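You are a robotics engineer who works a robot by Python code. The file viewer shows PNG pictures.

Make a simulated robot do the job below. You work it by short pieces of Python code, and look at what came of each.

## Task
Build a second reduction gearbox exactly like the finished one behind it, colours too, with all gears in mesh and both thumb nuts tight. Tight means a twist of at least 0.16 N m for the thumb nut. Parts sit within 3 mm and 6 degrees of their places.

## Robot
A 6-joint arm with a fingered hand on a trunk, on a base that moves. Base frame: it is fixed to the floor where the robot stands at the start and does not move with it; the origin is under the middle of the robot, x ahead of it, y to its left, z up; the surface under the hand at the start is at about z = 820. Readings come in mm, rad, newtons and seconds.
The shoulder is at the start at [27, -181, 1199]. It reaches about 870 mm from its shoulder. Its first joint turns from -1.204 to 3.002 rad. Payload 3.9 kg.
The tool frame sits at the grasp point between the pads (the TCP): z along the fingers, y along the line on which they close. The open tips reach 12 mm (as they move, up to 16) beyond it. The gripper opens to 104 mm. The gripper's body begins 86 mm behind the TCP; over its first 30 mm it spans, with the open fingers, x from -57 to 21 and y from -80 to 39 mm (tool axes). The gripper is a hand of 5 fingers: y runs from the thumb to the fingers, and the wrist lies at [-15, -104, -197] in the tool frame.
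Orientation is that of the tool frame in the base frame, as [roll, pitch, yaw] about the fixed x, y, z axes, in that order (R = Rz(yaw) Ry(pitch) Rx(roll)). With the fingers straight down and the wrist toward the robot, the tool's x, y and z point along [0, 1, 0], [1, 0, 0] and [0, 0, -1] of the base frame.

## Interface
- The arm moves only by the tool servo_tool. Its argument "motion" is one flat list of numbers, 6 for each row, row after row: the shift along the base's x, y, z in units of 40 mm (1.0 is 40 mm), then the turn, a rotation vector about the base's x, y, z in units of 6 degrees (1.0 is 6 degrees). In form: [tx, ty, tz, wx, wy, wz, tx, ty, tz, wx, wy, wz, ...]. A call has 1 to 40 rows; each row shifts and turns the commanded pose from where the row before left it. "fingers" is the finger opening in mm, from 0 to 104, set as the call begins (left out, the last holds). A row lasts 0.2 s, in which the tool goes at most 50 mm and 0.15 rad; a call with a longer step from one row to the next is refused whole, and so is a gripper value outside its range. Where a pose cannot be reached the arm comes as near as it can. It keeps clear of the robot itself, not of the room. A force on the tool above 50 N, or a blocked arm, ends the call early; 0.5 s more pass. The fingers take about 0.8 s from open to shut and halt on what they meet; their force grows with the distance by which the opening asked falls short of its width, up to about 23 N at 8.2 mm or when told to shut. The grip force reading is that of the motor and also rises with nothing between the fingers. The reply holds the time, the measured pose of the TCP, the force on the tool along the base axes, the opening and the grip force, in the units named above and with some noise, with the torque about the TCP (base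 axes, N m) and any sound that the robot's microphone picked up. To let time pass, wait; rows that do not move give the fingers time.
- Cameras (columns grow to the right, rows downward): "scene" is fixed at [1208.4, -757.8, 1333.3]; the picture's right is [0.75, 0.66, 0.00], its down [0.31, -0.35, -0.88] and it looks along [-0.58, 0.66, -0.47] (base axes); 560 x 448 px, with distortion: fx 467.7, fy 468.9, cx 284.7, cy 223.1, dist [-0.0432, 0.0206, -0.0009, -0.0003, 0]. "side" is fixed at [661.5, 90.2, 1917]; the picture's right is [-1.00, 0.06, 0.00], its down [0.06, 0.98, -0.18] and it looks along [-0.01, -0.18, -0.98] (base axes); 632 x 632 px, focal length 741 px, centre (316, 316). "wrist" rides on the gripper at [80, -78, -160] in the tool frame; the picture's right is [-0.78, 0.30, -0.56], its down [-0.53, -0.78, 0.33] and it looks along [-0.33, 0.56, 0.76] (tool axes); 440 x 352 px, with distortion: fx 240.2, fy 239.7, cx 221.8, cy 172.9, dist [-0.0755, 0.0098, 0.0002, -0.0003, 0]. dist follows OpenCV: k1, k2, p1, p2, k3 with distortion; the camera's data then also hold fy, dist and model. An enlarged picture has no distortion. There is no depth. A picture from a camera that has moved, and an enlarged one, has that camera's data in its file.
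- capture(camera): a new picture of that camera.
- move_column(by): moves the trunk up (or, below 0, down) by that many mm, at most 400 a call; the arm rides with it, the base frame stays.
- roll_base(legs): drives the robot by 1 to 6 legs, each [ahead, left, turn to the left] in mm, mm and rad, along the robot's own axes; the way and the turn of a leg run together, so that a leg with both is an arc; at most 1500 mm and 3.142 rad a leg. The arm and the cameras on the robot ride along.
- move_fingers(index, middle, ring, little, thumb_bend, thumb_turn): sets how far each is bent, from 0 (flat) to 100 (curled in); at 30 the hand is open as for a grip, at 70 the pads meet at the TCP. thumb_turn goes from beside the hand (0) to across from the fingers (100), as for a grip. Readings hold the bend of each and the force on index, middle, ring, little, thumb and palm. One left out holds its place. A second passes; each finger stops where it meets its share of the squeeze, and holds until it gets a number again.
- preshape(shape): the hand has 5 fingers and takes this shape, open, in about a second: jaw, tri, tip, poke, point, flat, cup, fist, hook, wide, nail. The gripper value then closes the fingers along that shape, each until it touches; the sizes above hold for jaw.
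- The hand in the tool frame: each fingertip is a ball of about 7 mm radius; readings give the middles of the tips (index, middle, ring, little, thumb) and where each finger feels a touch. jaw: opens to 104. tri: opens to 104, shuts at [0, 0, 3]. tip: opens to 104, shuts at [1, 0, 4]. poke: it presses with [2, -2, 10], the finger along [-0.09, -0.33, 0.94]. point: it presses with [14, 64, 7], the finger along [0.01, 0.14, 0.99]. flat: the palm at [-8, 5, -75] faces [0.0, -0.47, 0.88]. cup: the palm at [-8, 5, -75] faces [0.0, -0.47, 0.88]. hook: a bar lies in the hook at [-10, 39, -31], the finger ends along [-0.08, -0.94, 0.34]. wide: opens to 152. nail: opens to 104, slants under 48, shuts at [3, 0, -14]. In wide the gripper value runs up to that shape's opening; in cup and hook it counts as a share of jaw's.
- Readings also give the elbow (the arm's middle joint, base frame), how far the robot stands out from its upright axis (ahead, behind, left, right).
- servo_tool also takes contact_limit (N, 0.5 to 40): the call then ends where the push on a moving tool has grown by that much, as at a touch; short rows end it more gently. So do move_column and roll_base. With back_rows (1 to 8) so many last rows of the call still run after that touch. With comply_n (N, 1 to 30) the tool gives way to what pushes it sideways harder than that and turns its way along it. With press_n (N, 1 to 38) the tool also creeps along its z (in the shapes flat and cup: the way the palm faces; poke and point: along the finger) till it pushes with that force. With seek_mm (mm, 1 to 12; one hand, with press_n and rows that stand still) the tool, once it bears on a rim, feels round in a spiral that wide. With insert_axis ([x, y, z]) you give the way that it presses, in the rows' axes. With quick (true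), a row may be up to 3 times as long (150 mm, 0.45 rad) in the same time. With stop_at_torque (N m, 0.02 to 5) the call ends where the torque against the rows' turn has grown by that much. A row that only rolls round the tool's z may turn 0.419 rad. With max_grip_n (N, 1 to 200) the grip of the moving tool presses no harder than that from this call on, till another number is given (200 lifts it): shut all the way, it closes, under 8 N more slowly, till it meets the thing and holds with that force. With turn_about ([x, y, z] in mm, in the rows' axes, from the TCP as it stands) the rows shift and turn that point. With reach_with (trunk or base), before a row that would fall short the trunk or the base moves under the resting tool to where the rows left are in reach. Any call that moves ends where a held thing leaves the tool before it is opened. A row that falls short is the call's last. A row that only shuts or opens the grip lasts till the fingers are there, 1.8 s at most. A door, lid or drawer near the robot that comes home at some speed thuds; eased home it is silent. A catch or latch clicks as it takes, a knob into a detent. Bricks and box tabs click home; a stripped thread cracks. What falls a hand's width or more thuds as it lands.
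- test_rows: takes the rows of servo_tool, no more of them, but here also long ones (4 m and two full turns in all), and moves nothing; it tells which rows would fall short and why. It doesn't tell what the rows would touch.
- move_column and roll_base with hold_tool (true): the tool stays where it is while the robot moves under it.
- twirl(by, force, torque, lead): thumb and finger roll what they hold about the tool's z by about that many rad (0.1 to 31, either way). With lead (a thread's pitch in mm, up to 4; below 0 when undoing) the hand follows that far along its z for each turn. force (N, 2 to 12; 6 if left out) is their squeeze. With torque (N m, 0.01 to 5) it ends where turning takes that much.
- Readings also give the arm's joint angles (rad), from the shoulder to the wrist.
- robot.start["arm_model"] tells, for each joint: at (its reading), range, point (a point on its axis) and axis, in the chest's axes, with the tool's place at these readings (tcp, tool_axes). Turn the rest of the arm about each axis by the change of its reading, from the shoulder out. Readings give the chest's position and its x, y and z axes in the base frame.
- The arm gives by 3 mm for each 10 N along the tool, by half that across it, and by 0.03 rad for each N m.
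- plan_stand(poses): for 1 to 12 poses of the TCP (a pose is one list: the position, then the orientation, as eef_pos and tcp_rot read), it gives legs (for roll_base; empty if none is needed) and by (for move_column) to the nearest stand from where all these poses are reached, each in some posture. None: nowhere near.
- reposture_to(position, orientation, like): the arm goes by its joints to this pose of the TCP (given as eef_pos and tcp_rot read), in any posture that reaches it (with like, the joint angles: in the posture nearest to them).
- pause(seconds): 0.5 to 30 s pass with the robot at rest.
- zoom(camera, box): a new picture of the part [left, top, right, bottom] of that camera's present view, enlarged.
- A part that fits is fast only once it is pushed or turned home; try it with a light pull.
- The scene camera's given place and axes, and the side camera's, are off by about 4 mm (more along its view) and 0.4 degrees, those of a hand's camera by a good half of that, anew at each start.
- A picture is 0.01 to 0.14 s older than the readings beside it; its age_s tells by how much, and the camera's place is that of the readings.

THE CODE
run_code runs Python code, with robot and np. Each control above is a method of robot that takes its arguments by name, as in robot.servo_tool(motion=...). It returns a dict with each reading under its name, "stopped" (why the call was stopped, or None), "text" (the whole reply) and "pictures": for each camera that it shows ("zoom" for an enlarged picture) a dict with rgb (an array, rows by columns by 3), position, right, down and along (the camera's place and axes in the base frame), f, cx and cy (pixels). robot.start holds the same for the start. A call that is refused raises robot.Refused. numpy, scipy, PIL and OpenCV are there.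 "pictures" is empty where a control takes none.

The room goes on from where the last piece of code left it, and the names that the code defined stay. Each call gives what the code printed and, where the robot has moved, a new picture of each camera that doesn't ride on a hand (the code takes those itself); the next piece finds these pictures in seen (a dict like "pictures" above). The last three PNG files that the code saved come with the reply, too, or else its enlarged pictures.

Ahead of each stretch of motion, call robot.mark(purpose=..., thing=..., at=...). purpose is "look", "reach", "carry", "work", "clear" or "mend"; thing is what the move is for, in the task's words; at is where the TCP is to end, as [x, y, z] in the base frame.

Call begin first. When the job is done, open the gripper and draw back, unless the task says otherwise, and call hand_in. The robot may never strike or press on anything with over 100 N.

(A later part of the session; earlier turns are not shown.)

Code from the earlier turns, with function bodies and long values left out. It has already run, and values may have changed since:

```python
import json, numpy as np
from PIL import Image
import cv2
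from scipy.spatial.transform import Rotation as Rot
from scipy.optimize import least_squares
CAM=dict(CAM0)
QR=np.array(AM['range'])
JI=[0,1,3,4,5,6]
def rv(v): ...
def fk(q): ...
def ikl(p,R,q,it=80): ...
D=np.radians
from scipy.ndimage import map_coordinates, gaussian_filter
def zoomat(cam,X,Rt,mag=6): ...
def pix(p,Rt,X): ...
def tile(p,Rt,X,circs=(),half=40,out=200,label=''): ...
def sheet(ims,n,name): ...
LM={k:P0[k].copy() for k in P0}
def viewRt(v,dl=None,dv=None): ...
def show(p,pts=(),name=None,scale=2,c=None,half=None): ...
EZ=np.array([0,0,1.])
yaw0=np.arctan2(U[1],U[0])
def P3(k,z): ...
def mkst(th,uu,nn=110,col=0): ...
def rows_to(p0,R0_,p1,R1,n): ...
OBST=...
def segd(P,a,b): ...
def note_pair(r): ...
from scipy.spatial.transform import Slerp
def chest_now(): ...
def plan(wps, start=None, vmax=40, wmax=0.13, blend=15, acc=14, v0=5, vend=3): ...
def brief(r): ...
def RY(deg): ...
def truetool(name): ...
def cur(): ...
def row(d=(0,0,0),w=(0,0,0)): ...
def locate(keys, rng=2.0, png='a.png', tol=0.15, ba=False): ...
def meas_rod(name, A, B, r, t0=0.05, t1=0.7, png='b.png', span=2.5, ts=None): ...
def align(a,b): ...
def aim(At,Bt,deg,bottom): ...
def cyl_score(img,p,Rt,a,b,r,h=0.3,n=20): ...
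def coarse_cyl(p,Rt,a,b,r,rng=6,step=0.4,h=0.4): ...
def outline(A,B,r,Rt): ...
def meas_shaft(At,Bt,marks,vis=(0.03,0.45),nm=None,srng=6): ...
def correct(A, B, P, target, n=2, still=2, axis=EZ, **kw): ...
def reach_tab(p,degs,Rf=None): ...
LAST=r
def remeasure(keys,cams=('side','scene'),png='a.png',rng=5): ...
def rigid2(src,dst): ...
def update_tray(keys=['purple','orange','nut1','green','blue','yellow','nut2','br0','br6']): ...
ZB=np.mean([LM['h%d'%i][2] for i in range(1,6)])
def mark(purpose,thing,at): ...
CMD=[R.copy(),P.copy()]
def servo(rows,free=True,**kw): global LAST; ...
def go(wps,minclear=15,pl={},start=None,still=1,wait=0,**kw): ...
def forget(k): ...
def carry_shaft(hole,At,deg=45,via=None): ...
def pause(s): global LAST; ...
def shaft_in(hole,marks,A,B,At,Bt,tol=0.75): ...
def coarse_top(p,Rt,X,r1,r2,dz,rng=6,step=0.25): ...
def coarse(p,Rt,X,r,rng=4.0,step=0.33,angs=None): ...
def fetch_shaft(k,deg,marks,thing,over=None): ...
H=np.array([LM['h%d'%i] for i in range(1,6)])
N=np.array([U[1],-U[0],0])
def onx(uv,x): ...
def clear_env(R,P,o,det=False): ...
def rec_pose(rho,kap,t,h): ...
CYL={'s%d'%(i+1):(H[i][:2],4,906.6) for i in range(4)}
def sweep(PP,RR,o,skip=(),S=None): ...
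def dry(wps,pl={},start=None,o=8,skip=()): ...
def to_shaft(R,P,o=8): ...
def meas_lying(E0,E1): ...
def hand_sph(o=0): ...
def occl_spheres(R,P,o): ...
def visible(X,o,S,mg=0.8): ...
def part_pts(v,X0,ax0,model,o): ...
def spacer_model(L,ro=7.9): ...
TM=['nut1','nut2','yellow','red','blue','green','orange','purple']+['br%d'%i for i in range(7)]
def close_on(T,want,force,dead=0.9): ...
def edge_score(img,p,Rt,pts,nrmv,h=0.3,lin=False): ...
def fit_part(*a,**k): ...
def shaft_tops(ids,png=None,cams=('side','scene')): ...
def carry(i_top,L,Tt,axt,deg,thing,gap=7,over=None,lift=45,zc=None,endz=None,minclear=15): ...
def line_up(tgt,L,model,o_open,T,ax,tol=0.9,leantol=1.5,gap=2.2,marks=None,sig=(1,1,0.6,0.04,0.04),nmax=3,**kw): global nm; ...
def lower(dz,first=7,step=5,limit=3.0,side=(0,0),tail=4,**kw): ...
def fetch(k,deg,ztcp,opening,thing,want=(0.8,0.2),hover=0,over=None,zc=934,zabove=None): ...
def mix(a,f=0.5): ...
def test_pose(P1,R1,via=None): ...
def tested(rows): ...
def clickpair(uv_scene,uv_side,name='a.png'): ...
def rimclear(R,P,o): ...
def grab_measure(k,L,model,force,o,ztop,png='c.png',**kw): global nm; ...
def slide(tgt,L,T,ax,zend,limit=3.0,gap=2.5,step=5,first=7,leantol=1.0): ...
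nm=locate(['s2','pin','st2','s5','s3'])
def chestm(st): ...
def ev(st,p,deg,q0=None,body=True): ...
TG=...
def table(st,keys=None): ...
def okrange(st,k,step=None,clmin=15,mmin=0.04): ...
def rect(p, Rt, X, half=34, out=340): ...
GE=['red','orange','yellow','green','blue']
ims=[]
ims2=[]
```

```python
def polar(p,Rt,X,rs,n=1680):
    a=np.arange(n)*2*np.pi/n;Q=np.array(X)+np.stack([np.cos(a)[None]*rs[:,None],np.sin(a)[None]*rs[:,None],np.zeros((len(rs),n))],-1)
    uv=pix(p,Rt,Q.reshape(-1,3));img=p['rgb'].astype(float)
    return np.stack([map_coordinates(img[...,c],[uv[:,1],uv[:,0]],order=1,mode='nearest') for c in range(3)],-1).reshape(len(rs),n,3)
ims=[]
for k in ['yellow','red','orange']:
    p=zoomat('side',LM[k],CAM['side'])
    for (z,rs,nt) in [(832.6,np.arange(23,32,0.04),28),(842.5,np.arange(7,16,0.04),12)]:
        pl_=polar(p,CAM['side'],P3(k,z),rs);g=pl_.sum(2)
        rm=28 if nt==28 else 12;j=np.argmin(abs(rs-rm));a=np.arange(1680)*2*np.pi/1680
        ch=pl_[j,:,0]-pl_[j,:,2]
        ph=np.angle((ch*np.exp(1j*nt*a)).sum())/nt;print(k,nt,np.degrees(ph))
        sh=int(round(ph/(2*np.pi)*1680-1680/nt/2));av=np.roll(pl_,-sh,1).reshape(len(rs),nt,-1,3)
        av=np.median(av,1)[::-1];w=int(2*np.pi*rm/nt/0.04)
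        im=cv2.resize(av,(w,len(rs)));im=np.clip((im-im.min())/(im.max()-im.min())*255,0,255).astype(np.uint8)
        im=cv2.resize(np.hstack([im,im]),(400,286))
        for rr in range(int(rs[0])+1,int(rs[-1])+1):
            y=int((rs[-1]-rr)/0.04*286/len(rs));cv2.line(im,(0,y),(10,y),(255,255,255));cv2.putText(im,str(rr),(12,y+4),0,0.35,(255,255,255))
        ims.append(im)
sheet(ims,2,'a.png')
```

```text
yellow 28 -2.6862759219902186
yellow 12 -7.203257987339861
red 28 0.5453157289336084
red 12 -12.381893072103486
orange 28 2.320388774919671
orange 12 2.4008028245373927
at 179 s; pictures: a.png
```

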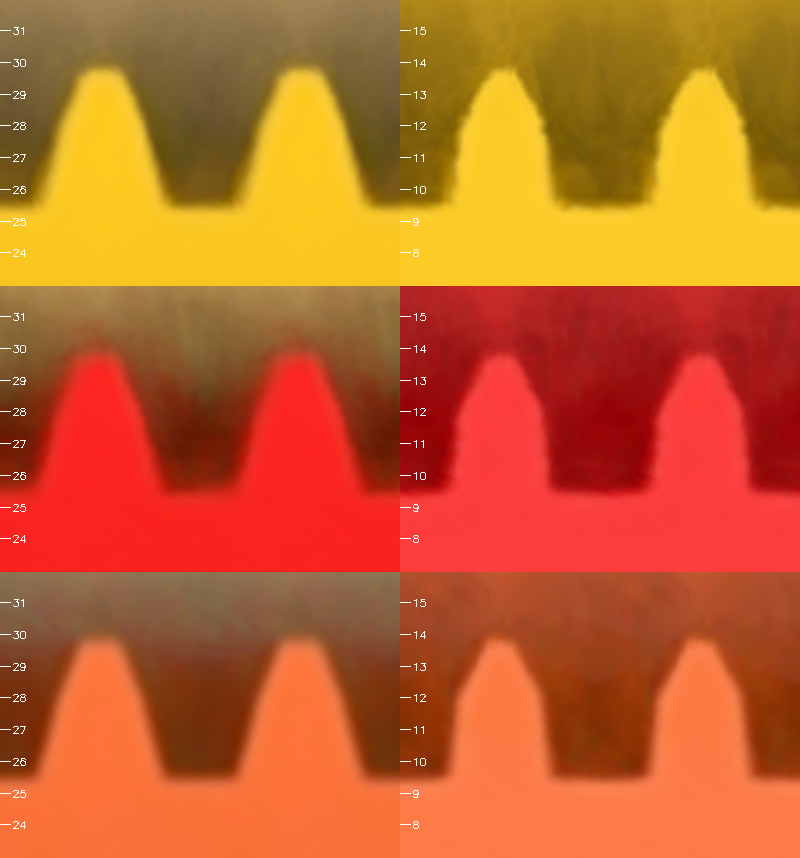

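```python
def teeth(nt,prof,z,per=(0.25,0.75)):
    # prof: [(r,halfwidth as share of pitch)] from root to tip; returns points, tangents
    pit=2*np.pi/nt;V=[(r,-h*pit) for r,h in prof]+[(r,h*pit) for r,h in prof[::-1]]+[(prof[0][0],pit-prof[0][1]*pit)]
    P_,T_=[],[]
    for k in range(nt):
        W=np.array([[r*np.cos(a+k*pit),r*np.sin(a+k*pit),z] for r,a in V])
        for a,b in zip(W[:-1],W[1:]):
            L=np.linalg.norm(b-a)
            for t in (per if L>1.8 else (0.5,)): P_.append(a+(b-a)*t);T_.append((b-a)/L)
    return np.array(P_),np.array(T_)
def circ(r,z,n=40):
    a=np.arange(n)*2*np.pi/n;return np.c_[r*np.cos(a),r*np.sin(a),z+0*a],np.c_[-np.sin(a),np.cos(a),0*a]
WPROF=[(25.45,0.325),(28,0.21),(29.8,0.10)];PPROF=[(9.45,0.255),(12,0.21),(13.8,0.065)]
def cat(*L): return np.vstack([l[0] for l in L]),np.vstack([l[1] for l in L])
GEAR=dict(pts=cat(teeth(28,WPROF,-10),teeth(12,PPROF,0),circ(4.2,0)),occ=[(12.5,-9.9,-0.2)],mid=-9,size=36,per=90)
PINION=dict(pts=cat(teeth(12,PPROF,0),circ(4.2,0)),occ=[],mid=-3,size=22,per=30)
def cyl_occ(X,o,cyls):
    # X,o in the frame of the cylinders: (cx,cy,r,z0,z1)
    vis=np.ones(len(X),bool);d=o-X
    for (cx,cy,r_,z0,z1) in cyls:
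        t0=np.clip((z0-X[:,2])/d[:,2],0,1);t1=np.clip((z1-X[:,2])/d[:,2],0,1)
        a=X[:,:2]-[cx,cy];t=np.clip(-(a*d[:,:2]).sum(1)/(d[:,:2]**2).sum(1),t0,t1)
        vis&=~((np.linalg.norm(a+t[:,None]*d[:,:2],axis=1)<r_)&(t1>t0))
    return vis
def fit_body(M,X0,ax0,phi0,cams,sig=(1.5,1.5,0.5,0.03,0.03),dphi=45,o_open=None,png='b.png',world=(),view=None,quiet=False,out=500):
    sig=np.array(sig,float);P0,T0=M['pts'];Vw={};view=view or nm
    S=None
    if o_open is not None: R,P=truetool(view);S=occl_spheres(R,P,o_open)
    def frame(v):
        ax=rv([v[3],v[4],0])@ax0;return X0+v[:3],align(EZ,ax)@rv([0,0,v[5]])
    def prep(v):
        T,Q=frame(v);X=T+P0@Q.T;res={}
        for c,(Rt,p,img) in Vw.items():
            vis=cyl_occ(P0,Q.T@(Rt[1]-T),[(0,0)+tuple(o) for o in M['occ']])&cyl_occ(X,Rt[1],world)
            if S is not None: vis&=visible(X,Rt[1],S)
            u=pix(p,Rt,X);vis&=(u[:,0]>4)&(u[:,1]>4)&(u[:,0]<img.shape[1]-5)&(u[:,1]<img.shape[0]-5)
            res[c]=vis
        return res
    for c in cams:
        Rt=viewRt(view) if c=='wrist' else CAM[c];dist=np.linalg.norm(X0-Rt[1])
        mag=6 if c!='wrist' else float(np.clip(352/(2*M['size']*240/dist*0.9),1.5,6))
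        p=zoomat(c,X0+M['mid']*ax0,Rt,mag=mag);Vw[c]=(Rt,p,gaussian_filter(p['rgb'].astype(float),(0.6,0.6,0)))
    def smp(img,u): return np.stack([map_coordinates(img[...,k],[u[...,1].ravel(),u[...,0].ravel()],order=1,mode='nearest') for k in range(3)],-1).reshape(u.shape[:-1]+(3,))
    def geo(v,c,m):
        T,Q=frame(v);Rt,p,img=Vw[c];X=T+P0[m]@Q.T;u=pix(p,Rt,X);t=pix(p,Rt,X+0.1*T0[m]@Q.T)-u;n=np.c_[t[:,1],-t[:,0]];n/=np.linalg.norm(n,axis=1)[:,None]+1e-9
        return u,n,p['f']/np.linalg.norm(X0-Rt[1])
    def score(v,h,VIS=None):
        s=0;VIS=VIS or prep(v)
        for c in Vw:
            u,n,sc=geo(v,c,VIS[c]);img=Vw[c][2]
            if len(u): s+=np.sqrt(np.minimum(np.linalg.norm(smp(img,u+h*sc*n)-smp(img,u-h*sc*n),axis=1),80)).mean()*VIS['n'+c] if 'n'+c in VIS else np.sqrt(np.minimum(np.linalg.norm(smp(img,u+h*sc*n)-smp(img,u-h*sc*n),axis=1),80)).mean()
        return s-0.02*((v[:5]/sig)**2).sum()
    rs=np.random.RandomState(1);best=[]
    for ph in np.arange(-dphi,dphi+0.01,1.5 if dphi>3 else 1.0):
        v=np.r_[np.zeros(5),D(phi0+ph)];VIS=prep(v)
        C=np.tile(v,(30 if dphi>20 else 60,1));C[1:,:5]+=rs.randn(len(C)-1,5)*sig*[0.7,0.7,0.5,0.3,0.3]
        sc_=[score(x,0.55,VIS) for x in C];j=int(np.argmax(sc_));best.append((sc_[j],C[j]))
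    best.sort(key=lambda b:-b[0]);fin=[]
    for s0,v in best[:8]:
        VIS=prep(v);s0=score(v,0.35,VIS)
        for it in range(110):
            x=v+rs.randn(6)*np.r_[np.minimum(sig*0.3,[.4,.4,.3,.01,.01]),D(0.7)]*(1 if it<60 else 0.4);s1=score(x,0.35,VIS)
            if s1>s0: s0,v=s1,x
        fin.append((s0,v))
    fin.sort(key=lambda b:-b[0]);v=fin[0][1]
    for sp in (0.6,0.5,0.4):
        VIS=prep(v);E={}
        for c in Vw:
            u,n,sc=geo(v,c,VIS[c]);rr=np.linspace(-sp,sp,25)*sc;prof=smp(Vw[c][2],u[:,None]+rr[None,:,None]*n[:,None])
            G=np.linalg.norm(np.gradient(prof,axis=1),axis=2)/(rr[1]-rr[0]);j=(G*np.exp(-0.5*(rr/(sp*sc))**2)).argmax(1);g=G[np.arange(len(u)),j]
            E[c]=(u+rr[j][:,None]*n,n,np.sqrt(np.clip(g/6,0.02,1))*((j>0)&(j<24)),sc)
        def f(v):
            T,Q=frame(v);r_=[]
            for c,(q,n,w,sc) in E.items():
                Rt,p,img=Vw[c];r_.append(w*((pix(p,Rt,T+P0[VIS[c]]@Q.T)-q)*n).sum(1)/sc/0.15)
            return np.r_[np.concatenate(r_),v[:5]/sig]
        s=least_squares(f,v,loss='soft_l1',f_scale=1.0);v=s.x
    T,Q=frame(v);ims=[]
    for c,(Rt,p,img) in Vw.items():
        h=M['size']*E[c][3];ims.append(cv2.resize(show(p,list(pix(p,Rt,T+P0[VIS[c]]@Q.T)),c=pix(p,Rt,X0+M['mid']*ax0)[0],half=(h,h),scale=out/2/h),(out,out)))
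    if png: Image.fromarray(np.hstack(ims)).save(png)
    sd_=np.sqrt(np.diag(np.linalg.inv(s.jac.T@s.jac)));ph=float(np.degrees(v[5]))
    if not quiet: print('    top',T,'lean',np.degrees(Q[:2,2]),'phase %.2f'%ph,'sd',sd_[:3],np.degrees(sd_[3:]),'scores',[(round(a,2),round(float(np.degrees(b[5])),1)) for a,b in fin[:5]])
    fit_body.ims=ims
    return T,Q[:,2],ph
import time;t0=time.time()
PH={};al=[]
for k in GE:
    T_,a_,PH[k]=fit_body(GEAR,LM[k],EZ,0,('side','scene'),sig=(0.7,0.7,0.3,0.005,0.005),png=None,out=300);print(k,T_-LM[k]);al.append(np.vstack(fit_body.ims))
Image.fromarray(np.hstack(al)).save('a.png');print(time.time()-t0)
```

```text
top [ 769.2  -146.57  842.59] lean [-0.02  0.03] phase -12.39 sd [0.01 0.01 0.01] [0.04 0.04 0.02] scores [(np.float64(14.96), -12.6), (np.float64(14.85), -12.6), (np.float64(13.21), 13.5), (np.float64(13.04), -38.3), (np.float64(12.97), 0.4)]
red [-0.13  0.05  0.13]
    top [ 690.05 -410.98  842.54] lean [0.01 0.05] phase 2.28 sd [0.01 0.01 0.01] [0.03 0.03 0.02] scores [(np.float64(16.83), 2.5), (np.float64(16.8), 2.4), (np.float64(14.65), -23.6), (np.float64(14.63), 28.2), (np.float64(14.6), -10.6)]
orange [0.   0.01 0.11]
    top [848.49 -70.69 842.51] lean [-0.   -0.03] phase 23.02 sd [0.01 0.01 0.01] [0.04 0.03 0.02] scores [(np.float64(16.98), 23.2), (np.float64(16.96), 22.9), (np.float64(15.25), -40.9), (np.float64(15.19), -40.8), (np.float64(15.12), -2.9)]
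yellow [-0.15  0.06  0.07]
    top [ 727.41 -317.51  842.5 ] lean [0.01 0.01] phase 38.35 sd [0.01 0.01 0.01] [0.04 0.03 0.02] scores [(np.float64(16.14), 38.4), (np.float64(16.01), 38.3), (np.float64(13.83), -25.9), (np.float64(13.81), 12.5), (np.float64(13.78), 25.4)]
green [-0.    0.03  0.06]
    top [ 764.53 -237.67  842.52] lean [-0.01  0.04] phase -26.61 sd [0.01 0.01 0.01] [0.04 0.04 0.02] scores [(np.float64(14.89), -26.6), (np.float64(14.86), -26.5), (np.float64(12.79), -0.8), (np.float64(12.79), 37.7), (np.float64(12.77), -39.4)]
blue [-0.14  0.03  0.07]
43.92321300506592
at 179 s; pictures: a.png
```

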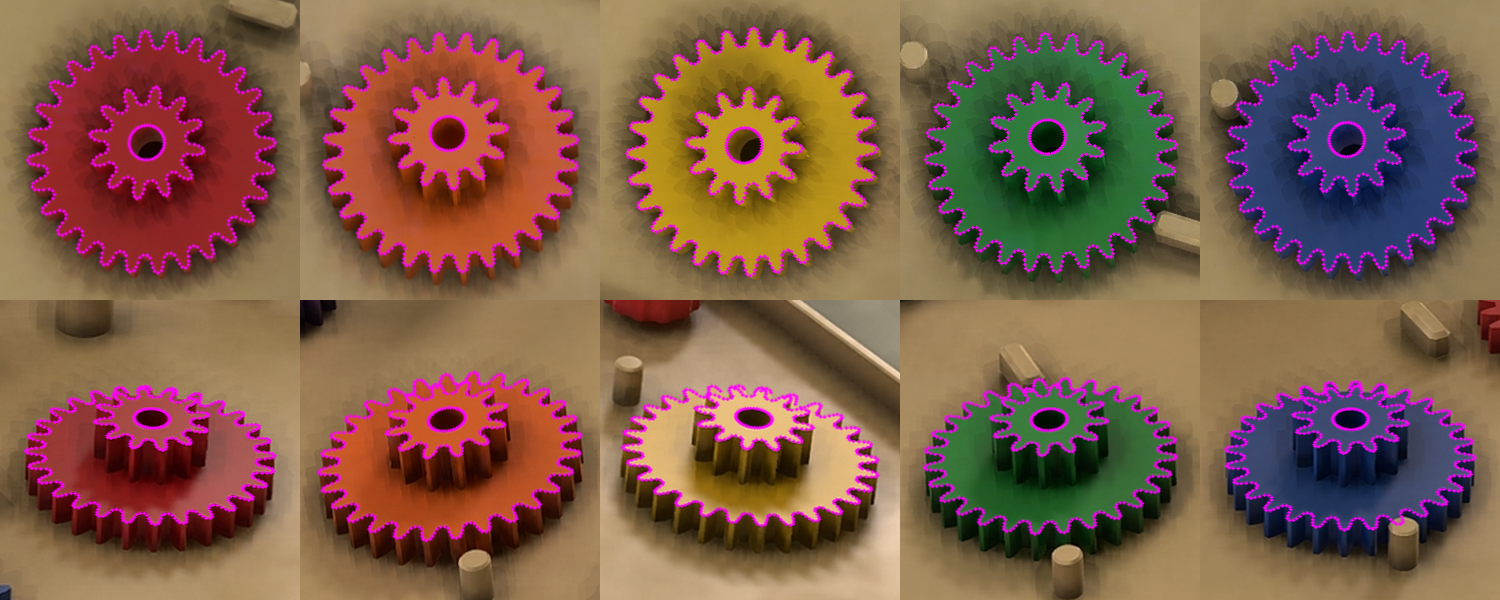

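```python
print(np.degrees(yaw0))
for i,k in zip((5,4,3,2,1),GE):
    z=ZB+9*(5-i)+20.3;out=[]
    for dg in (-45,-30,0,15,25,30,35,40,45,50,55,60,70):
        a=[sweep([P3('s%d'%i,zz)],[RY(dg)],o,skip=['s%d'%i])[:3] for o in (11.5,15) for zz in np.arange(z,930,6)];b=min(a)
        out.append('%d:%.1f %s/%d'%(dg,b[0],b[1],b[2]))
    print(k,' | '.join(out))
# own shaft against the palm side of the hand
print(sweep([P3('s5',ZB+20.3)],[RY(44)],11.5,skip=['s4','st2','pin','s3']))
for k,dg in [('red',23),('red',53),('orange',7.7),('orange',-22.3),('orange',37.7),('yellow',28.4),('green',13.75),('green',43.75),('blue',8.8),('blue',38.8)]:
    print(k,dg,sweep([P3(k,845)],[RY(dg)],19,skip=[k]),rimclear(RY(dg),P3(k,845),19),[np.round(v,2) for v in ev((85.8,-76.2,0.558,83),P3(k,845),dg)[:3]])
```

```text
69.43614762994648
red -45:-5.3 s4/12 | -30:-8.9 s4/12 | 0:-2.7 s4/13 | 15:-2.6 s4/19 | 25:1.5 s4/19 | 30:4.5 s4/19 | 35:7.8 s4/19 | 40:8.0 st2/21 | 45:4.8 st2/21 | 50:1.7 st2/21 | 55:-1.3 st2/21 | 60:-4.1 st2/21 | 70:-10.2 st2/7
orange -45:-5.7 s3/12 | -30:-8.9 s3/12 | 0:0.5 s3/13 | 15:2.5 s3/20 | 25:5.2 s3/20 | 30:7.0 s3/20 | 35:9.0 s3/20 | 40:9.5 s5/6 | 45:6.7 s5/7 | 50:3.3 s5/7 | 55:-0.2 s5/7 | 60:-3.7 s5/7 | 70:-10.8 s5/7
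yellow -45:-2.5 s2/12 | -30:-4.3 s2/12 | 0:7.7 s2/13 | 15:8.6 s2/20 | 25:10.5 s2/20 | 30:11.8 s2/20 | 35:11.8 s4/6 | 40:9.1 s4/6 | 45:6.4 s4/6 | 50:3.3 s4/7 | 55:-0.1 s4/7 | 60:-3.4 s4/7 | 70:-8.1 s4/7
green -45:5.3 s1/12 | -30:4.5 s1/12 | 0:12.8 s1/12 | 15:16.5 s1/20 | 25:17.0 s3/4 | 30:14.8 s3/6 | 35:12.0 s3/6 | 40:9.3 s3/6 | 45:6.6 s3/6 | 50:4.0 s3/6 | 55:1.1 s3/6 | 60:-1.7 s3/6 | 70:-6.2 s3/6
blue -45:9.1 st1/10 | -30:8.3 st1/12 | 0:16.7 st1/12 | 15:20.0 s2/4 | 25:16.8 s2/4 | 30:14.6 s2/6 | 35:11.8 s2/6 | 40:9.1 s2/6 | 45:6.4 s2/6 | 50:3.8 s2/6 | 55:0.9 s2/6 | 60:-1.9 s2/6 | 70:-6.5 s2/6
(8.1, 's5', 4, 0)
red 23 (21.9, 'pg9', 0, 0) 67.7 [np.float64(0.1), array([1.52, 0.75, 1.16, 2.82, 0.86, 2.52]), np.float64(19.58)]
red 53 (9.1, 'pg9', 0, 0) 77.0 [np.float64(0.0), array([1.52, 0.88, 1.16, 2.34, 0.91, 2.88]), np.float64(37.29)]
orange 7.7 (4.1, 'pg0', 10, 0) 44.2 [np.float64(0.0), array([0.56, 1.33, 0.87, 2.46, 1.3 , 1.6 ]), np.float64(94.05)]
orange -22.3 (4.5, 'pg0', 6, 0) 31.4 [np.float64(0.0), array([0.91, 1.34, 0.89, 2.6 , 0.75, 1.47]), np.float64(77.54)]
orange 37.7 (11.0, 'pg0', 8, 0) 33.6 [np.float64(0.08), array([0.29, 1.1 , 1.  , 2.36, 1.89, 1.83]), np.float64(141.97)]
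yellow 28.4 (10.5, 'pg7', 0, 0) 19.8 [np.float64(0.01), array([1.96, 0.62, 0.64, 2.83, 1.14, 2.68]), np.float64(71.67)]
green 13.75 (5.3, 'pg1', 8, 0) 89.5 [np.float64(0.01), array([1.08, 1.21, 0.92, 2.52, 0.98, 2.16]), np.float64(67.3)]
green 43.75 (16.9, 'pg1', 8, 0) 97.0 [np.float64(0.12), array([1.02, 1.37, 0.96, 2.01, 1.22, 2.81]), np.float64(112.64)]
blue 8.8 (-2.3, 'pg2', 8, 0) 94.3 [np.float64(0.0), array([1.4 , 0.91, 1.11, 2.79, 0.83, 2.25]), np.float64(21.21)]
blue 38.8 (4.5, 'pg2', 8, 0) 100.9 [np.float64(0.0), array([1.35, 1.06, 1.08, 2.33, 0.99, 2.82]), np.float64(46.13)]
at 179 s; pictures: none, as the robot has not moved
```

```python
R,P=CMD
mark('clear','9 mm spacer',P+[0,0,120])
wps=[(P+[0,0,70],R)]
dry(wps,dict(vmax=30),o=7,skip=['s4'])
r=go(wps,pl=dict(vmax=30),wait=1,still=0,fingers=14)
r=robot.move_column(by=50);LAST=r;brief(r);note_pair(r);CMD[0],CMD[1]=cur()
print(r['chest position'],r['chest axes'],r['joint angles'],r['fingertips'],chestm((85.8,-76.2,0.558,r['chest position'][2]-1201.1)))
```

```text
5 (0.13, 110, 0.1) hand (5.7, 's5', 21, 0) every row is in reach
t 180.7 stop None pos [695.2, 159.0, 925.8] F [-0.3, 0.5, -0.7] T [0.0, -0.01, 0.06] gap 12.6 grip 0.0 ff [0.0, 0.0, 0.0, 0.0, 0.1, 0.0]
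    ["joints allow a turn about the tool's z of: [0.0, -1.571]"]
    meas-cmd [-0.47  0.22  1.09] [ 0.41 -0.64 -0.62]
   rows 6 margin 0.13 clear 110 off [-0.47  0.22  1.09] [ 0.41 -0.64 -0.62]
t 181.9 stop None pos [695.2, 157.4, 974.4] F [-0.5, -0.8, -0.6] T [-0.05, 0.0, -0.04] gap 12.6 grip 0.1 ff [0.1, 0.1, 0.0, 0.1, 0.0, 0.1]
[64.9, -91.5, 1286.1] [[0.8474, 0.5307, -0.0153], [-0.5307, 0.8475, 0.0013], [0.0136, 0.007, 0.9999]] [0.731, -0.272, 0.0, 1.26, -0.386, -1.353, 0.222] [[8.1, 14.4, 4.5], [-8.9, 13.8, 3.3], [-24.2, -6.5, -55.6], [-37.5, -9.0, -62.8], [0.8, -15.6, 2.8]] (array([  62.78,  -93.52, 1286.1 ]), array([[ 0.85, -0.53,  0.  ],
       [ 0.53,  0.85,  0.  ],
       [-0.  ,  0.  ,  1.  ]]))
at 182 s; pictures: scene, side
```

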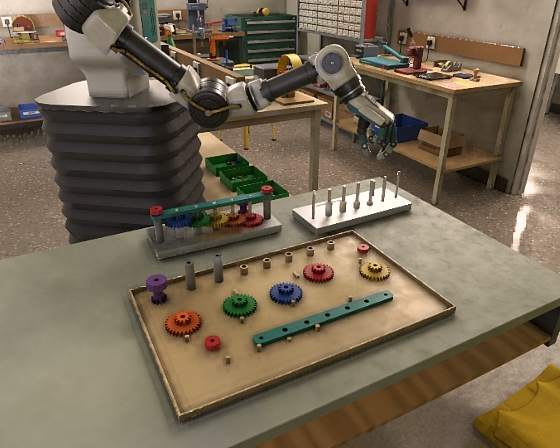

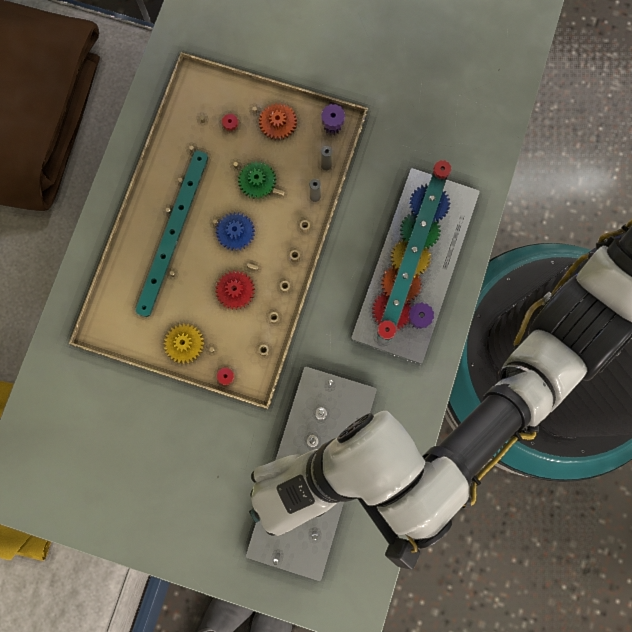

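```python
for i in (5,4,3,2,1):
    print(i,[(dg,test_pose(P3('s%d'%i,ZB+9*(5-i)+20),RY(dg),via=[(P3('s%d'%i,935),RY(dg))])[:12]) for dg in (25,30,34,37,40,43,46)])
for k,dg in [('red',53),('orange',7.7),('orange',37.7),('yellow',28.4),('green',43.75),('blue',38.8),('purple',-45),('purple',-60)]:
    print(k,dg,test_pose(P3(k,845 if k!='purple' else 866),RY(dg),via=[(P3('red',960),RY(40)),(P3(k,920),RY(dg))]))
Rg=RY(53);G=P3('red',846.5)-Rg@np.array([0.2,0.4,0])
wps=[(np.r_[G[:2],0]+[-12,45,935],RY(51)),(G+[0,0,42],Rg),(G+[0,0,5],Rg)]
dry(wps,dict(blend=25,vmax=44),o=15.5,skip=['red'])
```

```text
5 [(25, 'ok'), (30, 'ok'), (34, 'ok'), (37, 'ok'), (40, 'ok'), (43, 'ok'), (46, 'ok')]
4 [(25, 'row 3: the a'), (30, 'row 3: the a'), (34, 'ok'), (37, 'ok'), (40, 'ok'), (43, 'ok'), (46, 'ok')]
3 [(25, 'row 2: the a'), (30, 'row 3: the a'), (34, 'row 3: the a'), (37, 'row 4: the a'), (40, 'ok'), (43, 'ok'), (46, 'ok')]
2 [(25, 'row 2: the a'), (30, 'row 2: the a'), (34, 'row 3: the a'), (37, 'row 8: the a'), (40, 'ok'), (43, 'ok'), (46, 'ok')]
1 [(25, 'row 2: the a'), (30, 'row 2: the a'), (34, 'row 3: the a'), (37, 'ok'), (40, 'ok'), (43, 'ok'), (46, 'ok')]
red 53 ok
orange 7.7 row 7: the arm can't take that pose from this posture; short by 31.0 mm and
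orange 37.7 row 7: the arm can't take that pose from this posture; short by 52.0 mm and
yellow 28.4 ok
green 43.75 ok
blue 38.8 ok
purple -45 row 8: the arm can't take that pose from this posture; short by 68.0 mm and
purple -60 row 8: the arm can't take that pose from this posture; short by 12.0 mm and
13 (0.14, 40, 0.1) hand (12.9, 'pg9', 1, 12) every row is in reach
at 182 s; pictures: scene, side
```

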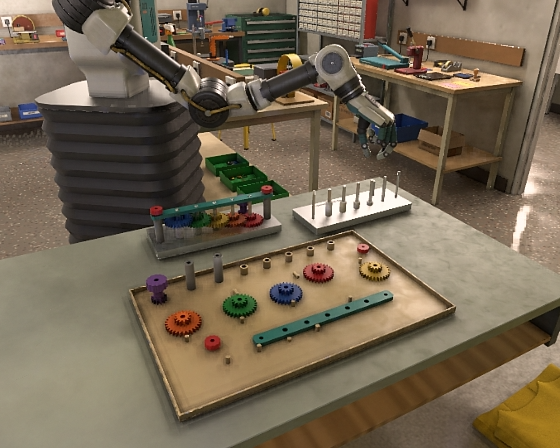

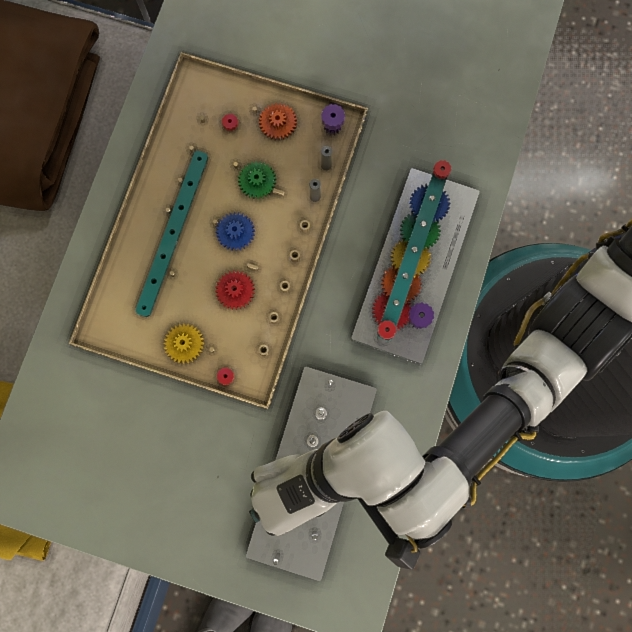

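```python
def tp(wps,n=8,full=False):
    R,P=CMD;rows=[]
    for (Pv,Rv) in wps:
        rows+=rows_to(P,R,Pv,Rv,n);P,R=np.array(Pv),Rv
    t=robot.test_rows(motion=rows)['text'].split('\n')[0]
    return t if full else ('ok' if t.startswith('every') else t[t.find('(')+1:][:95])
print(tp([(P3('red',960),RY(40)),(P3('orange',920),RY(7.7)),(P3('orange',845),RY(7.7))],full=True))
for k,z,dgs in [('orange',845,(-82.3,-52.3,-37,-22.3,-10,7.7)),('purple',866,(-90,-75,-60,-45)),('green',845,(-16,13.75,43.75)),('nut1',838,(-45,-20,0,20)),('pil1',875,(-60,-45,-30,-15)),('pil2',875,(-45,-30,-15,0))]:
    for dg in dgs:
        print(k,dg,tp([(P3('red',960),RY(min(30,dg+30))),(P3(k,z+60),RY(dg)),(P3(k,z),RY(dg))]),np.round(ev((85.8,-76.2,0.558,85),P3(k,z),dg)[3],2))
```

```text
would fall short: row 14, 15, 16 (row 14: the arm can't take that pose from this posture; short by 31.0 mm and 0.07 rad; another posture of the arm reaches the last pose; with reach_with the robot looks for a place from which the rows are in reach)
orange -82.3 row 13: joint 5 at its end (1 is at the shoulder); short by 23.0 mm and 0.052 rad; another post [ 0.32  0.63  0.    1.14  0.03 -1.85  2.03]
orange -52.3 ok [ 0.05  0.73  0.    1.43  0.1  -1.63  1.74]
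orange -37 ok [-0.09  0.82  0.    1.54  0.17 -1.46  1.62]
orange -22.3 row 16: the arm can't take that pose from this posture; short by 18.0 mm and 0.035 rad; another [-0.24  0.93  0.    1.61  0.26 -1.26  1.52]
orange -10 row 15: the arm can't take that pose from this posture; short by 19.0 mm and 0.035 rad; another [-0.37  1.03  0.    1.65  0.33 -1.06  1.45]
orange 7.7 row 14: the arm can't take that pose from this posture; short by 17.0 mm and 0.017 rad; another [-0.57  1.21  0.    1.64  0.41 -0.72  1.37]
purple -90 row 10: joint 5 at its end (1 is at the shoulder); short by 26.0 mm and 0.052 rad; another post [-0.    0.76  0.    1.63  0.34 -2.12  2.4 ]
purple -75 row 11: joint 5 at its end (1 is at the shoulder); short by 14.0 mm and 0.017 rad; another post [-0.11  0.79  0.    1.74  0.3  -2.01  2.23]
purple -60 row 13: joint 5 at its end (1 is at the shoulder); short by 19.0 mm and 0.035 rad; another post [-0.25  0.87  0.    1.84  0.3  -1.85  2.11]
purple -45 row 15: the arm can't take that pose from this posture; short by 4.0 mm and 0.0 rad; another po [-0.44  1.02  0.    1.93  0.34 -1.64  2.07]
green -16 ok [ 0.1   0.61  0.    1.5   0.02 -1.35  1.21]
green 13.75 ok [-0.07  0.8   0.    1.59  0.34 -1.03  0.83]
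green 43.75 ok [-0.13  0.96  0.    1.55  0.85 -0.79  0.19]
nut1 -45 ok [ 0.36  0.65  0.    1.02 -0.04 -1.38  1.47]
nut1 -20 ok [ 0.15  0.76  0.    1.22  0.16 -1.16  1.18]
nut1 0 ok [ 0.02  0.86  0.    1.29  0.38 -0.95  0.9 ]
nut1 20 ok [-0.04  0.95  0.    1.29  0.7  -0.77  0.48]
pil1 -60 row 13: joint 5 at its end (1 is at the shoulder); short by 19.0 mm and 0.035 rad; another post [-0.    0.6   0.    1.77 -0.01 -2.    1.89]
pil1 -45 ok [-0.12  0.67  0.    1.87  0.03 -1.85  1.76]
pil1 -30 row 16: the arm can't take that pose from this posture; short by 7.0 mm and 0.017 rad; another  [-0.27  0.78  0.    1.96  0.11 -1.66  1.68]
pil1 -15 row 15: the arm can't take that pose from this posture; short by 11.0 mm and 0.017 rad; another [-0.46  0.98  0.    2.02  0.21 -1.41  1.67]
pil2 -45 row 16: joint 5 at its end (1 is at the shoulder); short by 25.0 mm and 0.07 rad; another postu [ 0.07  0.46  0.    1.74 -0.19 -1.87  1.6 ]
pil2 -30 ok [-0.03  0.52  0.    1.84 -0.12 -1.73  1.46]
pil2 -15 ok [-0.15  0.63  0.    1.92 -0.   -1.57  1.34]
pil2 0 row 16: the arm can't take that pose from this posture; short by 6.0 mm and 0.017 rad; another  [-0.28  0.78  0.    1.98  0.14 -1.36  1.26]
at 182 s; pictures: scene, side
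```

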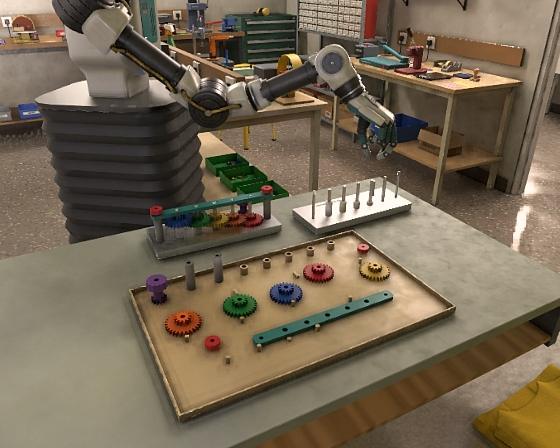

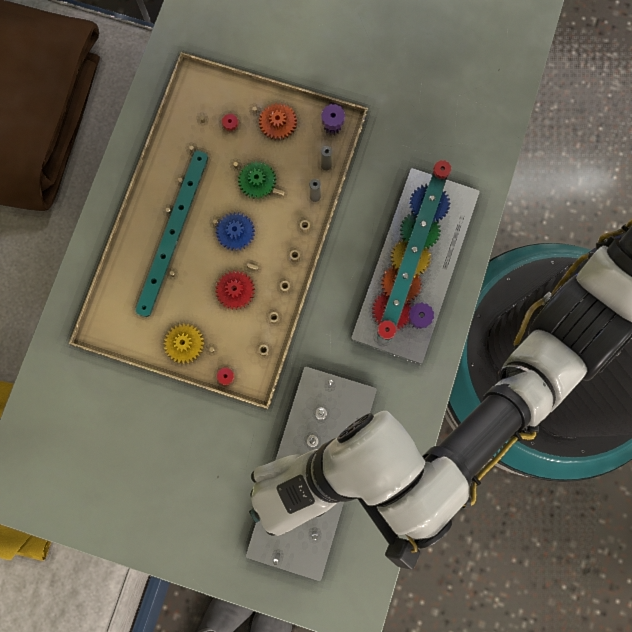

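```python
mark('reach','red gear',G)
r=go(wps,pl=dict(blend=25,vmax=44),still=2,fingers=33)
print(r['fingertips'])
nm=locate([m for m in TM if m!='red']);forget(0);R,P=truetool(nm)
T,ax,ph=fit_body(GEAR,LM['red'],EZ,PH['red'],('wrist',),sig=(0.7,0.7,0.2,0.005,0.005),dphi=2,o_open=15.5,png='c.png',out=600)
print(P,R.T@(LM['red']-P),R.T@(T-P))
```

```text
t 185.0 stop None pos [768.2, -147.1, 851.2] F [0.2, 0.1, -0.4] T [0.02, -0.02, 0.04] gap 29.4 grip 0.1 ff [0.1, 0.1, 0.0, 0.0, 0.0, 0.1]
    ['mean force: [0.25, -0.09, -0.02]', "joints allow a turn about the tool's z of: [2.094, -1.047]"]
    meas-cmd [-0.32 -0.46  0.33] [-0.72  1.28  0.64]
   rows 15 margin 0.14 clear 40 off [-0.32 -0.46  0.33] [-0.72  1.28  0.64]
[[8.6, 23.2, 5.1], [-10.0, 23.0, 4.4], [-24.2, -6.5, -55.6], [-37.5, -9.0, -62.8], [-0.1, -24.5, 2.1]]
   view w72 ['nut2', 'yellow', 'blue', 'br1'] d [-0.83  0.15 -0.28 -0.22 -0.47 -0.48] res mm 0.15
    top [ 769.31 -146.61  842.4 ] lean [-0.16 -0.02] phase -12.39 sd [0.07 0.02 0.12] [0.1  0.09 0.04] scores [(np.float64(6.73), -12.4), (np.float64(6.7), -12.5), (np.float64(6.69), -12.4), (np.float64(6.68), -12.4), (np.float64(6.66), -12.5)]
[ 768.5  -147.56  852.12] [0.35 1.22 9.67] [0.36 1.22 9.73]
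at 185 s; pictures: scene, side, a.png, c.png
```

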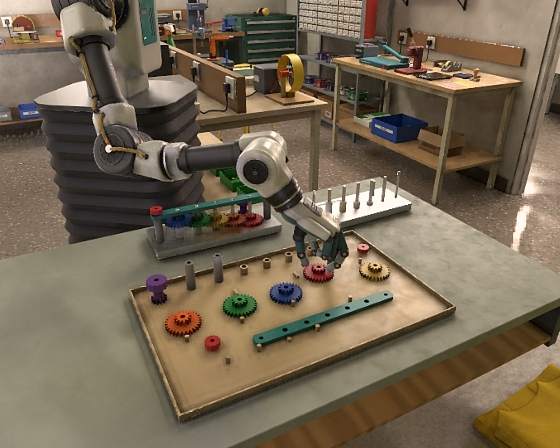

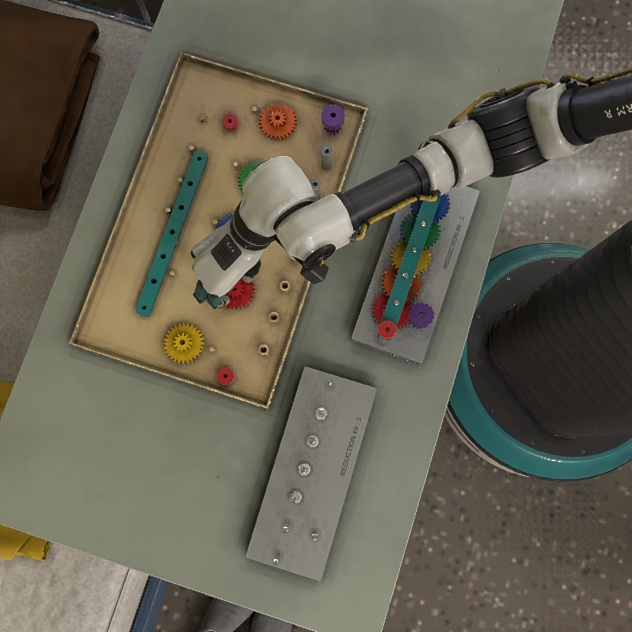

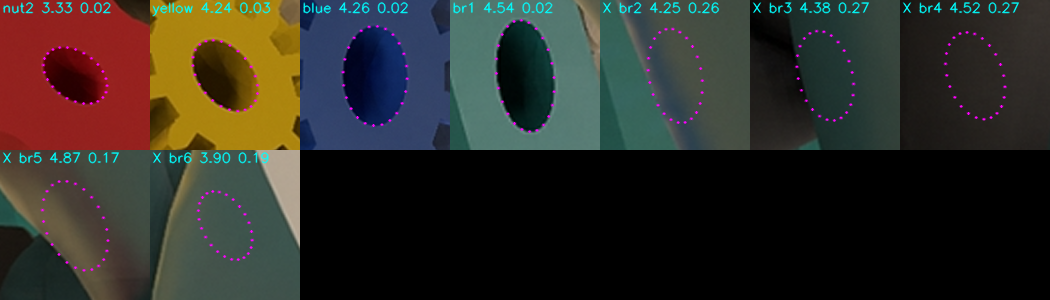

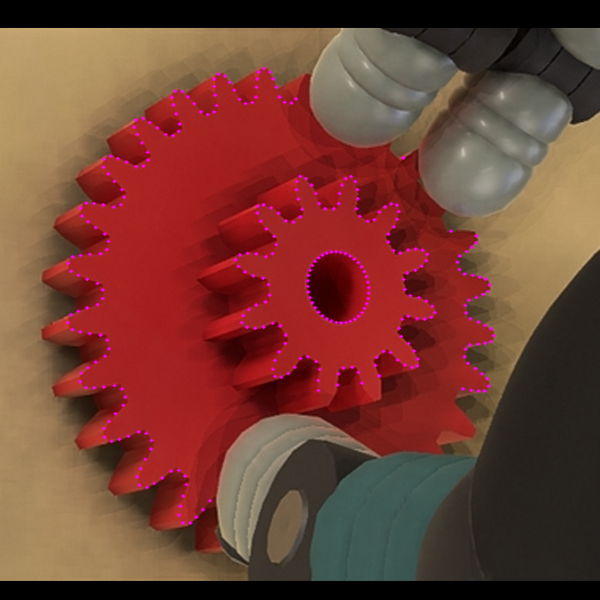

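```python
d=R@(R.T@(LM['red']-P)-np.array([0.0,0.2,2.7]))
r=servo(row(d*0.6)+row(d*0.4)+row(),contact_limit=2.5)
r=servo(row()*3,fingers=0,max_grip_n=5);print(r['fingertips'],r['touch'])
TM.remove('red');CYL.pop('red')
nm=locate(TM);forget(0);R,P=truetool(nm)
T,ax,ph=fit_body(GEAR,LM['red'],EZ,PH['red'],('wrist',),sig=(1.2,1.2,0.3,0.01,0.01),dphi=6,o_open=11.5,png='c.png',out=600)
print(P,R.T@(T-P))
```

```text
t 185.8 stop None pos [769.5, -146.5, 845.4] F [-0.7, -0.6, 0.2] T [0.01, -0.03, -0.02] gap 29.4 grip 0.1 ff [0.1, 0.0, 0.1, 0.0, 0.0, 0.0]
    ["joints allow a turn about the tool's z of: [2.094, -1.047]"]
    meas-cmd [0.11 0.11 0.32] [-2.51  1.98  0.33]
t 187.1 stop None pos [769.5, -146.6, 845.6] F [0.1, 0.4, 1.3] T [0.04, -0.02, 0.02] gap 16.6 grip 5.0 ff [3.7, 3.0, 0.0, 0.1, 5.9, 0.1]
    ['mean force: [0.01, -0.05, 0.47]', 'touch: [[5.6, 10.9, 4.6], [-6.0, 13.5, 4.1], -, -, [1.0, -13.5, 4.5]]', "joints allow a turn about the tool's z of: [2.094, -1.047]"]
    meas-cmd [ 0.05 -0.08  0.41] [-1.64  0.91  0.17]
[[8.9, 16.2, 5.3], [-8.8, 16.3, 3.9], [-24.5, -7.2, -61.3], [-36.3, -8.7, -65.6], [-0.5, -17.9, 2.8]] [[5.6, 10.9, 4.6], [-6.0, 13.5, 4.1], None, None, [1.0, -13.5, 4.5]]
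   view w73 ['nut2', 'yellow', 'blue', 'br1'] d [ 0.12  0.13 -0.55  0.32  0.02  0.1 ] res mm 0.15
    top [ 769.2  -146.21  842.39] lean [-0.07 -0.01] phase -12.01 sd [0.08 0.02 0.14] [0.12 0.11 0.05] scores [(np.float64(6.23), -12.0), (np.float64(6.23), -12.0), (np.float64(6.21), -12.1), (np.float64(6.09), -12.3), (np.float64(5.97), -12.2)]
[ 769.72 -146.21  845.08] [ 0.28 -0.42  2.69]
at 187 s; pictures: scene, side, a.png, c.png
```

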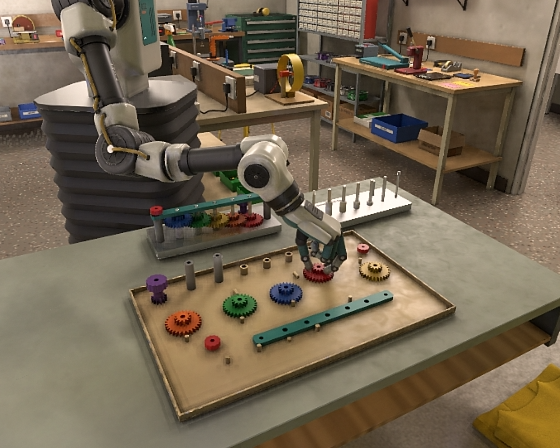

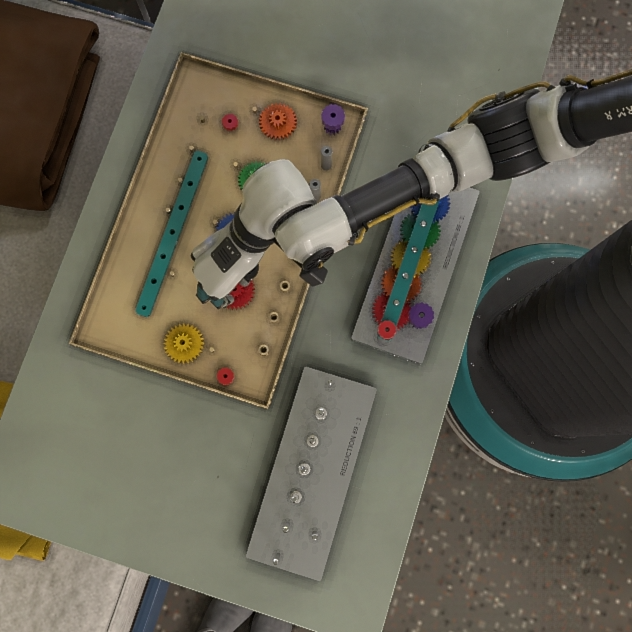

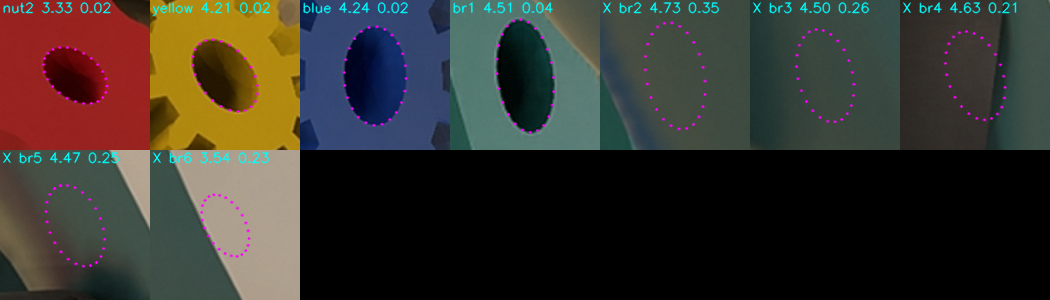

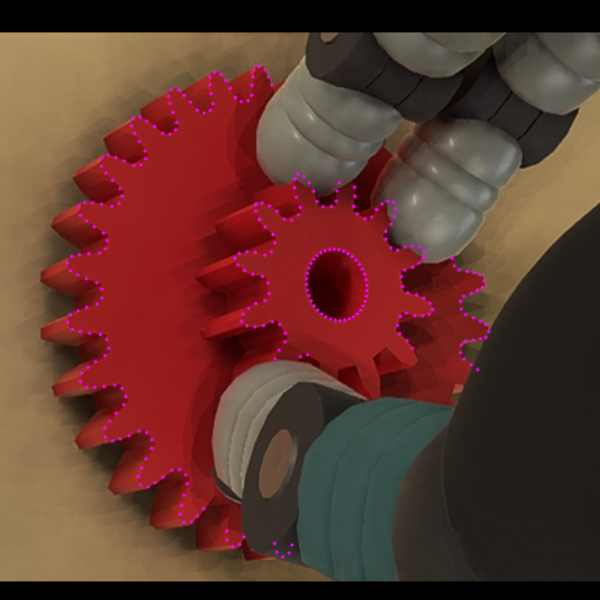

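```python
def yawof(R): return float((np.degrees(np.arctan2(R[1,0],R[0,0])-yaw0)+180)%360-180)
Tt,axt=R.T@(T-P),R.T@ax;psi=ph-yawof(R);print(psi)
def ang(a,b): d=np.array(b)-np.array(a);return float(np.degrees(np.arctan2(d[1],d[0])))
def mesh_phase(phA,nA,A,B,nB,near):
    # phase of B (nB teeth) that meshes with A (nA teeth, phase phA), nearest to 'near'
    al=ang(A,B);pa,pb=360/nA,360/nB;b=(0.5-((phA-al)/pa))*pb+al+180
    return near+((b-near+pb/2)%pb-pb/2)
import itertools
opts={'orange':[-52.3],'yellow':[-1.6,28.4,58.4],'green':[-16.25,13.75,43.75],'blue':[38.8,68.8]}
res=[]
for d0 in np.arange(33,45.1,0.5):
    for combo in itertools.product(*opts.values()):
        phA=psi+d0;ys=[]
        for (k,pk,i) in zip(opts,combo,(4,3,2,1)):
            ps=PH[k]-pk;phB=mesh_phase(phA,12,H[i],H[i-1],28,ps+{4:41,3:45.5,2:45.5,1:45}[i]);ys.append(phB-ps);phA=phB
        res.append((max(abs(np.array(ys)-[40,43,43,42.5])),d0,combo,np.round(ys,1)))
res.sort(key=lambda x:x[0])
for x in res[:25]: print(x)
for k,dg in [('yellow',-1.6),('yellow',58.4),('green',-16.25),('blue',68.8)]:
    print(k,dg,sweep([P3(k,845)],[RY(dg)],15.5,skip=[k]),rimclear(RY(dg),P3(k,845),15.5),[np.round(v,2) for v in ev((85.8,-76.2,0.558,85),P3(k,845),dg)[:3]],tp([(P3(k,905),RY(dg)),(P3(k,845),RY(dg))]))
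```

```text
-65.05474950900019
(np.float64(1.98136557918086), np.float64(34.5), (-52.3, -1.6, 43.75, 68.8), array([38.1, 41. , 44. , 42.7]))
(np.float64(2.0288385024517623), np.float64(33.0), (-52.3, 28.4, 43.75, 68.8), array([38.8, 45. , 42.3, 43.4]))
(np.float64(2.073202313874745), np.float64(34.0), (-52.3, -1.6, 43.75, 68.8), array([38.3, 40.9, 44. , 42.7]))
(np.float64(2.101304294628278), np.float64(35.0), (-52.3, -1.6, 43.75, 68.8), array([37.9, 41.1, 43.9, 42.7]))
(np.float64(2.1206752371456474), np.float64(33.5), (-52.3, 28.4, 43.75, 68.8), array([38.5, 45.1, 42.2, 43.5]))
(np.float64(2.16503904856863), np.float64(33.5), (-52.3, -1.6, 43.75, 68.8), array([38.5, 40.8, 44.1, 42.7]))
(np.float64(2.2125119718395325), np.float64(34.0), (-52.3, 28.4, 43.75, 68.8), array([38.3, 45.2, 42.2, 43.5]))
(np.float64(2.2568757832625153), np.float64(33.0), (-52.3, -1.6, 43.75, 68.8), array([38.8, 40.7, 44.1, 42.7]))
(np.float64(2.3043487065334176), np.float64(34.5), (-52.3, 28.4, 43.75, 68.8), array([38.1, 45.3, 42.1, 43.5]))
(np.float64(2.3155900089140005), np.float64(35.5), (-52.3, -1.6, 43.75, 68.8), array([37.7, 41.2, 43.9, 42.7]))
(np.float64(2.3961854412272743), np.float64(35.0), (-52.3, 28.4, 43.75, 68.8), array([37.9, 45.4, 42.1, 43.5]))
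(np.float64(2.4880221759211594), np.float64(35.5), (-52.3, 28.4, 43.75, 68.8), array([37.7, 45.5, 42.1, 43.5]))
(np.float64(2.529875723199723), np.float64(36.0), (-52.3, -1.6, 43.75, 68.8), array([37.5, 41.3, 43.9, 42.8]))
(np.float64(2.579858910615016), np.float64(36.0), (-52.3, 28.4, 43.75, 68.8), array([37.5, 45.6, 42. , 43.5]))
(np.float64(2.7441614374854453), np.float64(36.5), (-52.3, -1.6, 43.75, 68.8), array([37.3, 41.4, 43.8, 42.8]))
(np.float64(2.7441614374854453), np.float64(36.5), (-52.3, 28.4, 43.75, 68.8), array([37.3, 45.7, 42. , 43.6]))
(np.float64(2.9584471517711677), np.float64(37.0), (-52.3, -1.6, 43.75, 68.8), array([37. , 41.5, 43.8, 42.8]))
(np.float64(2.9584471517711677), np.float64(37.0), (-52.3, 28.4, 43.75, 68.8), array([37. , 45.8, 42. , 43.6]))
(np.float64(3.1727328660568617), np.float64(37.5), (-52.3, -1.6, 43.75, 68.8), array([36.8, 41.6, 43.7, 42.8]))
(np.float64(3.1727328660568617), np.float64(37.5), (-52.3, 28.4, 43.75, 68.8), array([36.8, 45.9, 41.9, 43.6]))
(np.float64(3.182364338096278), np.float64(33.0), (-52.3, -1.6, 13.75, 38.8), array([38.8, 40.7, 39.8, 40.2]))
(np.float64(3.182364338096278), np.float64(33.0), (-52.3, -1.6, 13.75, 68.8), array([38.8, 40.7, 39.8, 44.5]))
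(np.float64(3.192070163570193), np.float64(37.5), (-52.3, 28.4, 43.75, 38.8), array([36.8, 45.9, 41.9, 39.3]))
(np.float64(3.198102134206934), np.float64(37.5), (-52.3, 28.4, -16.25, 68.8), array([36.8, 45.9, 46.2, 41.8]))
(np.float64(3.2089381352486868), np.float64(37.0), (-52.3, 28.4, 43.75, 38.8), array([37. , 45.8, 42. , 39.3]))
yellow -1.6 (7.9, 'pg7', 1, 0) 34.2 [np.float64(0.01), array([2.  , 0.55, 0.28, 2.36, 1.12, 1.91]), np.float64(85.02)] ok
yellow 58.4 (24.2, 'pg7', 0, 0) 13.6 [np.float64(0.05), array([2.03, 0.71, 0.46, 2.38, 1.14, 2.5 ]), np.float64(111.53)] ok
green -16.25 (2.9, 'pg8', 1, 0) 92.9 [np.float64(0.19), array([1.25, 1.01, 1.02, 2.85, 0.65, 1.79]), np.float64(32.41)] ok
blue 68.8 (16.0, 'pg2', 8, 0) 113.9 [np.float64(0.03), array([1.45, 1.14, 1.24, 1.84, 0.93, 2.45]), np.float64(81.71)] ok
at 187 s; pictures: scene, side
```

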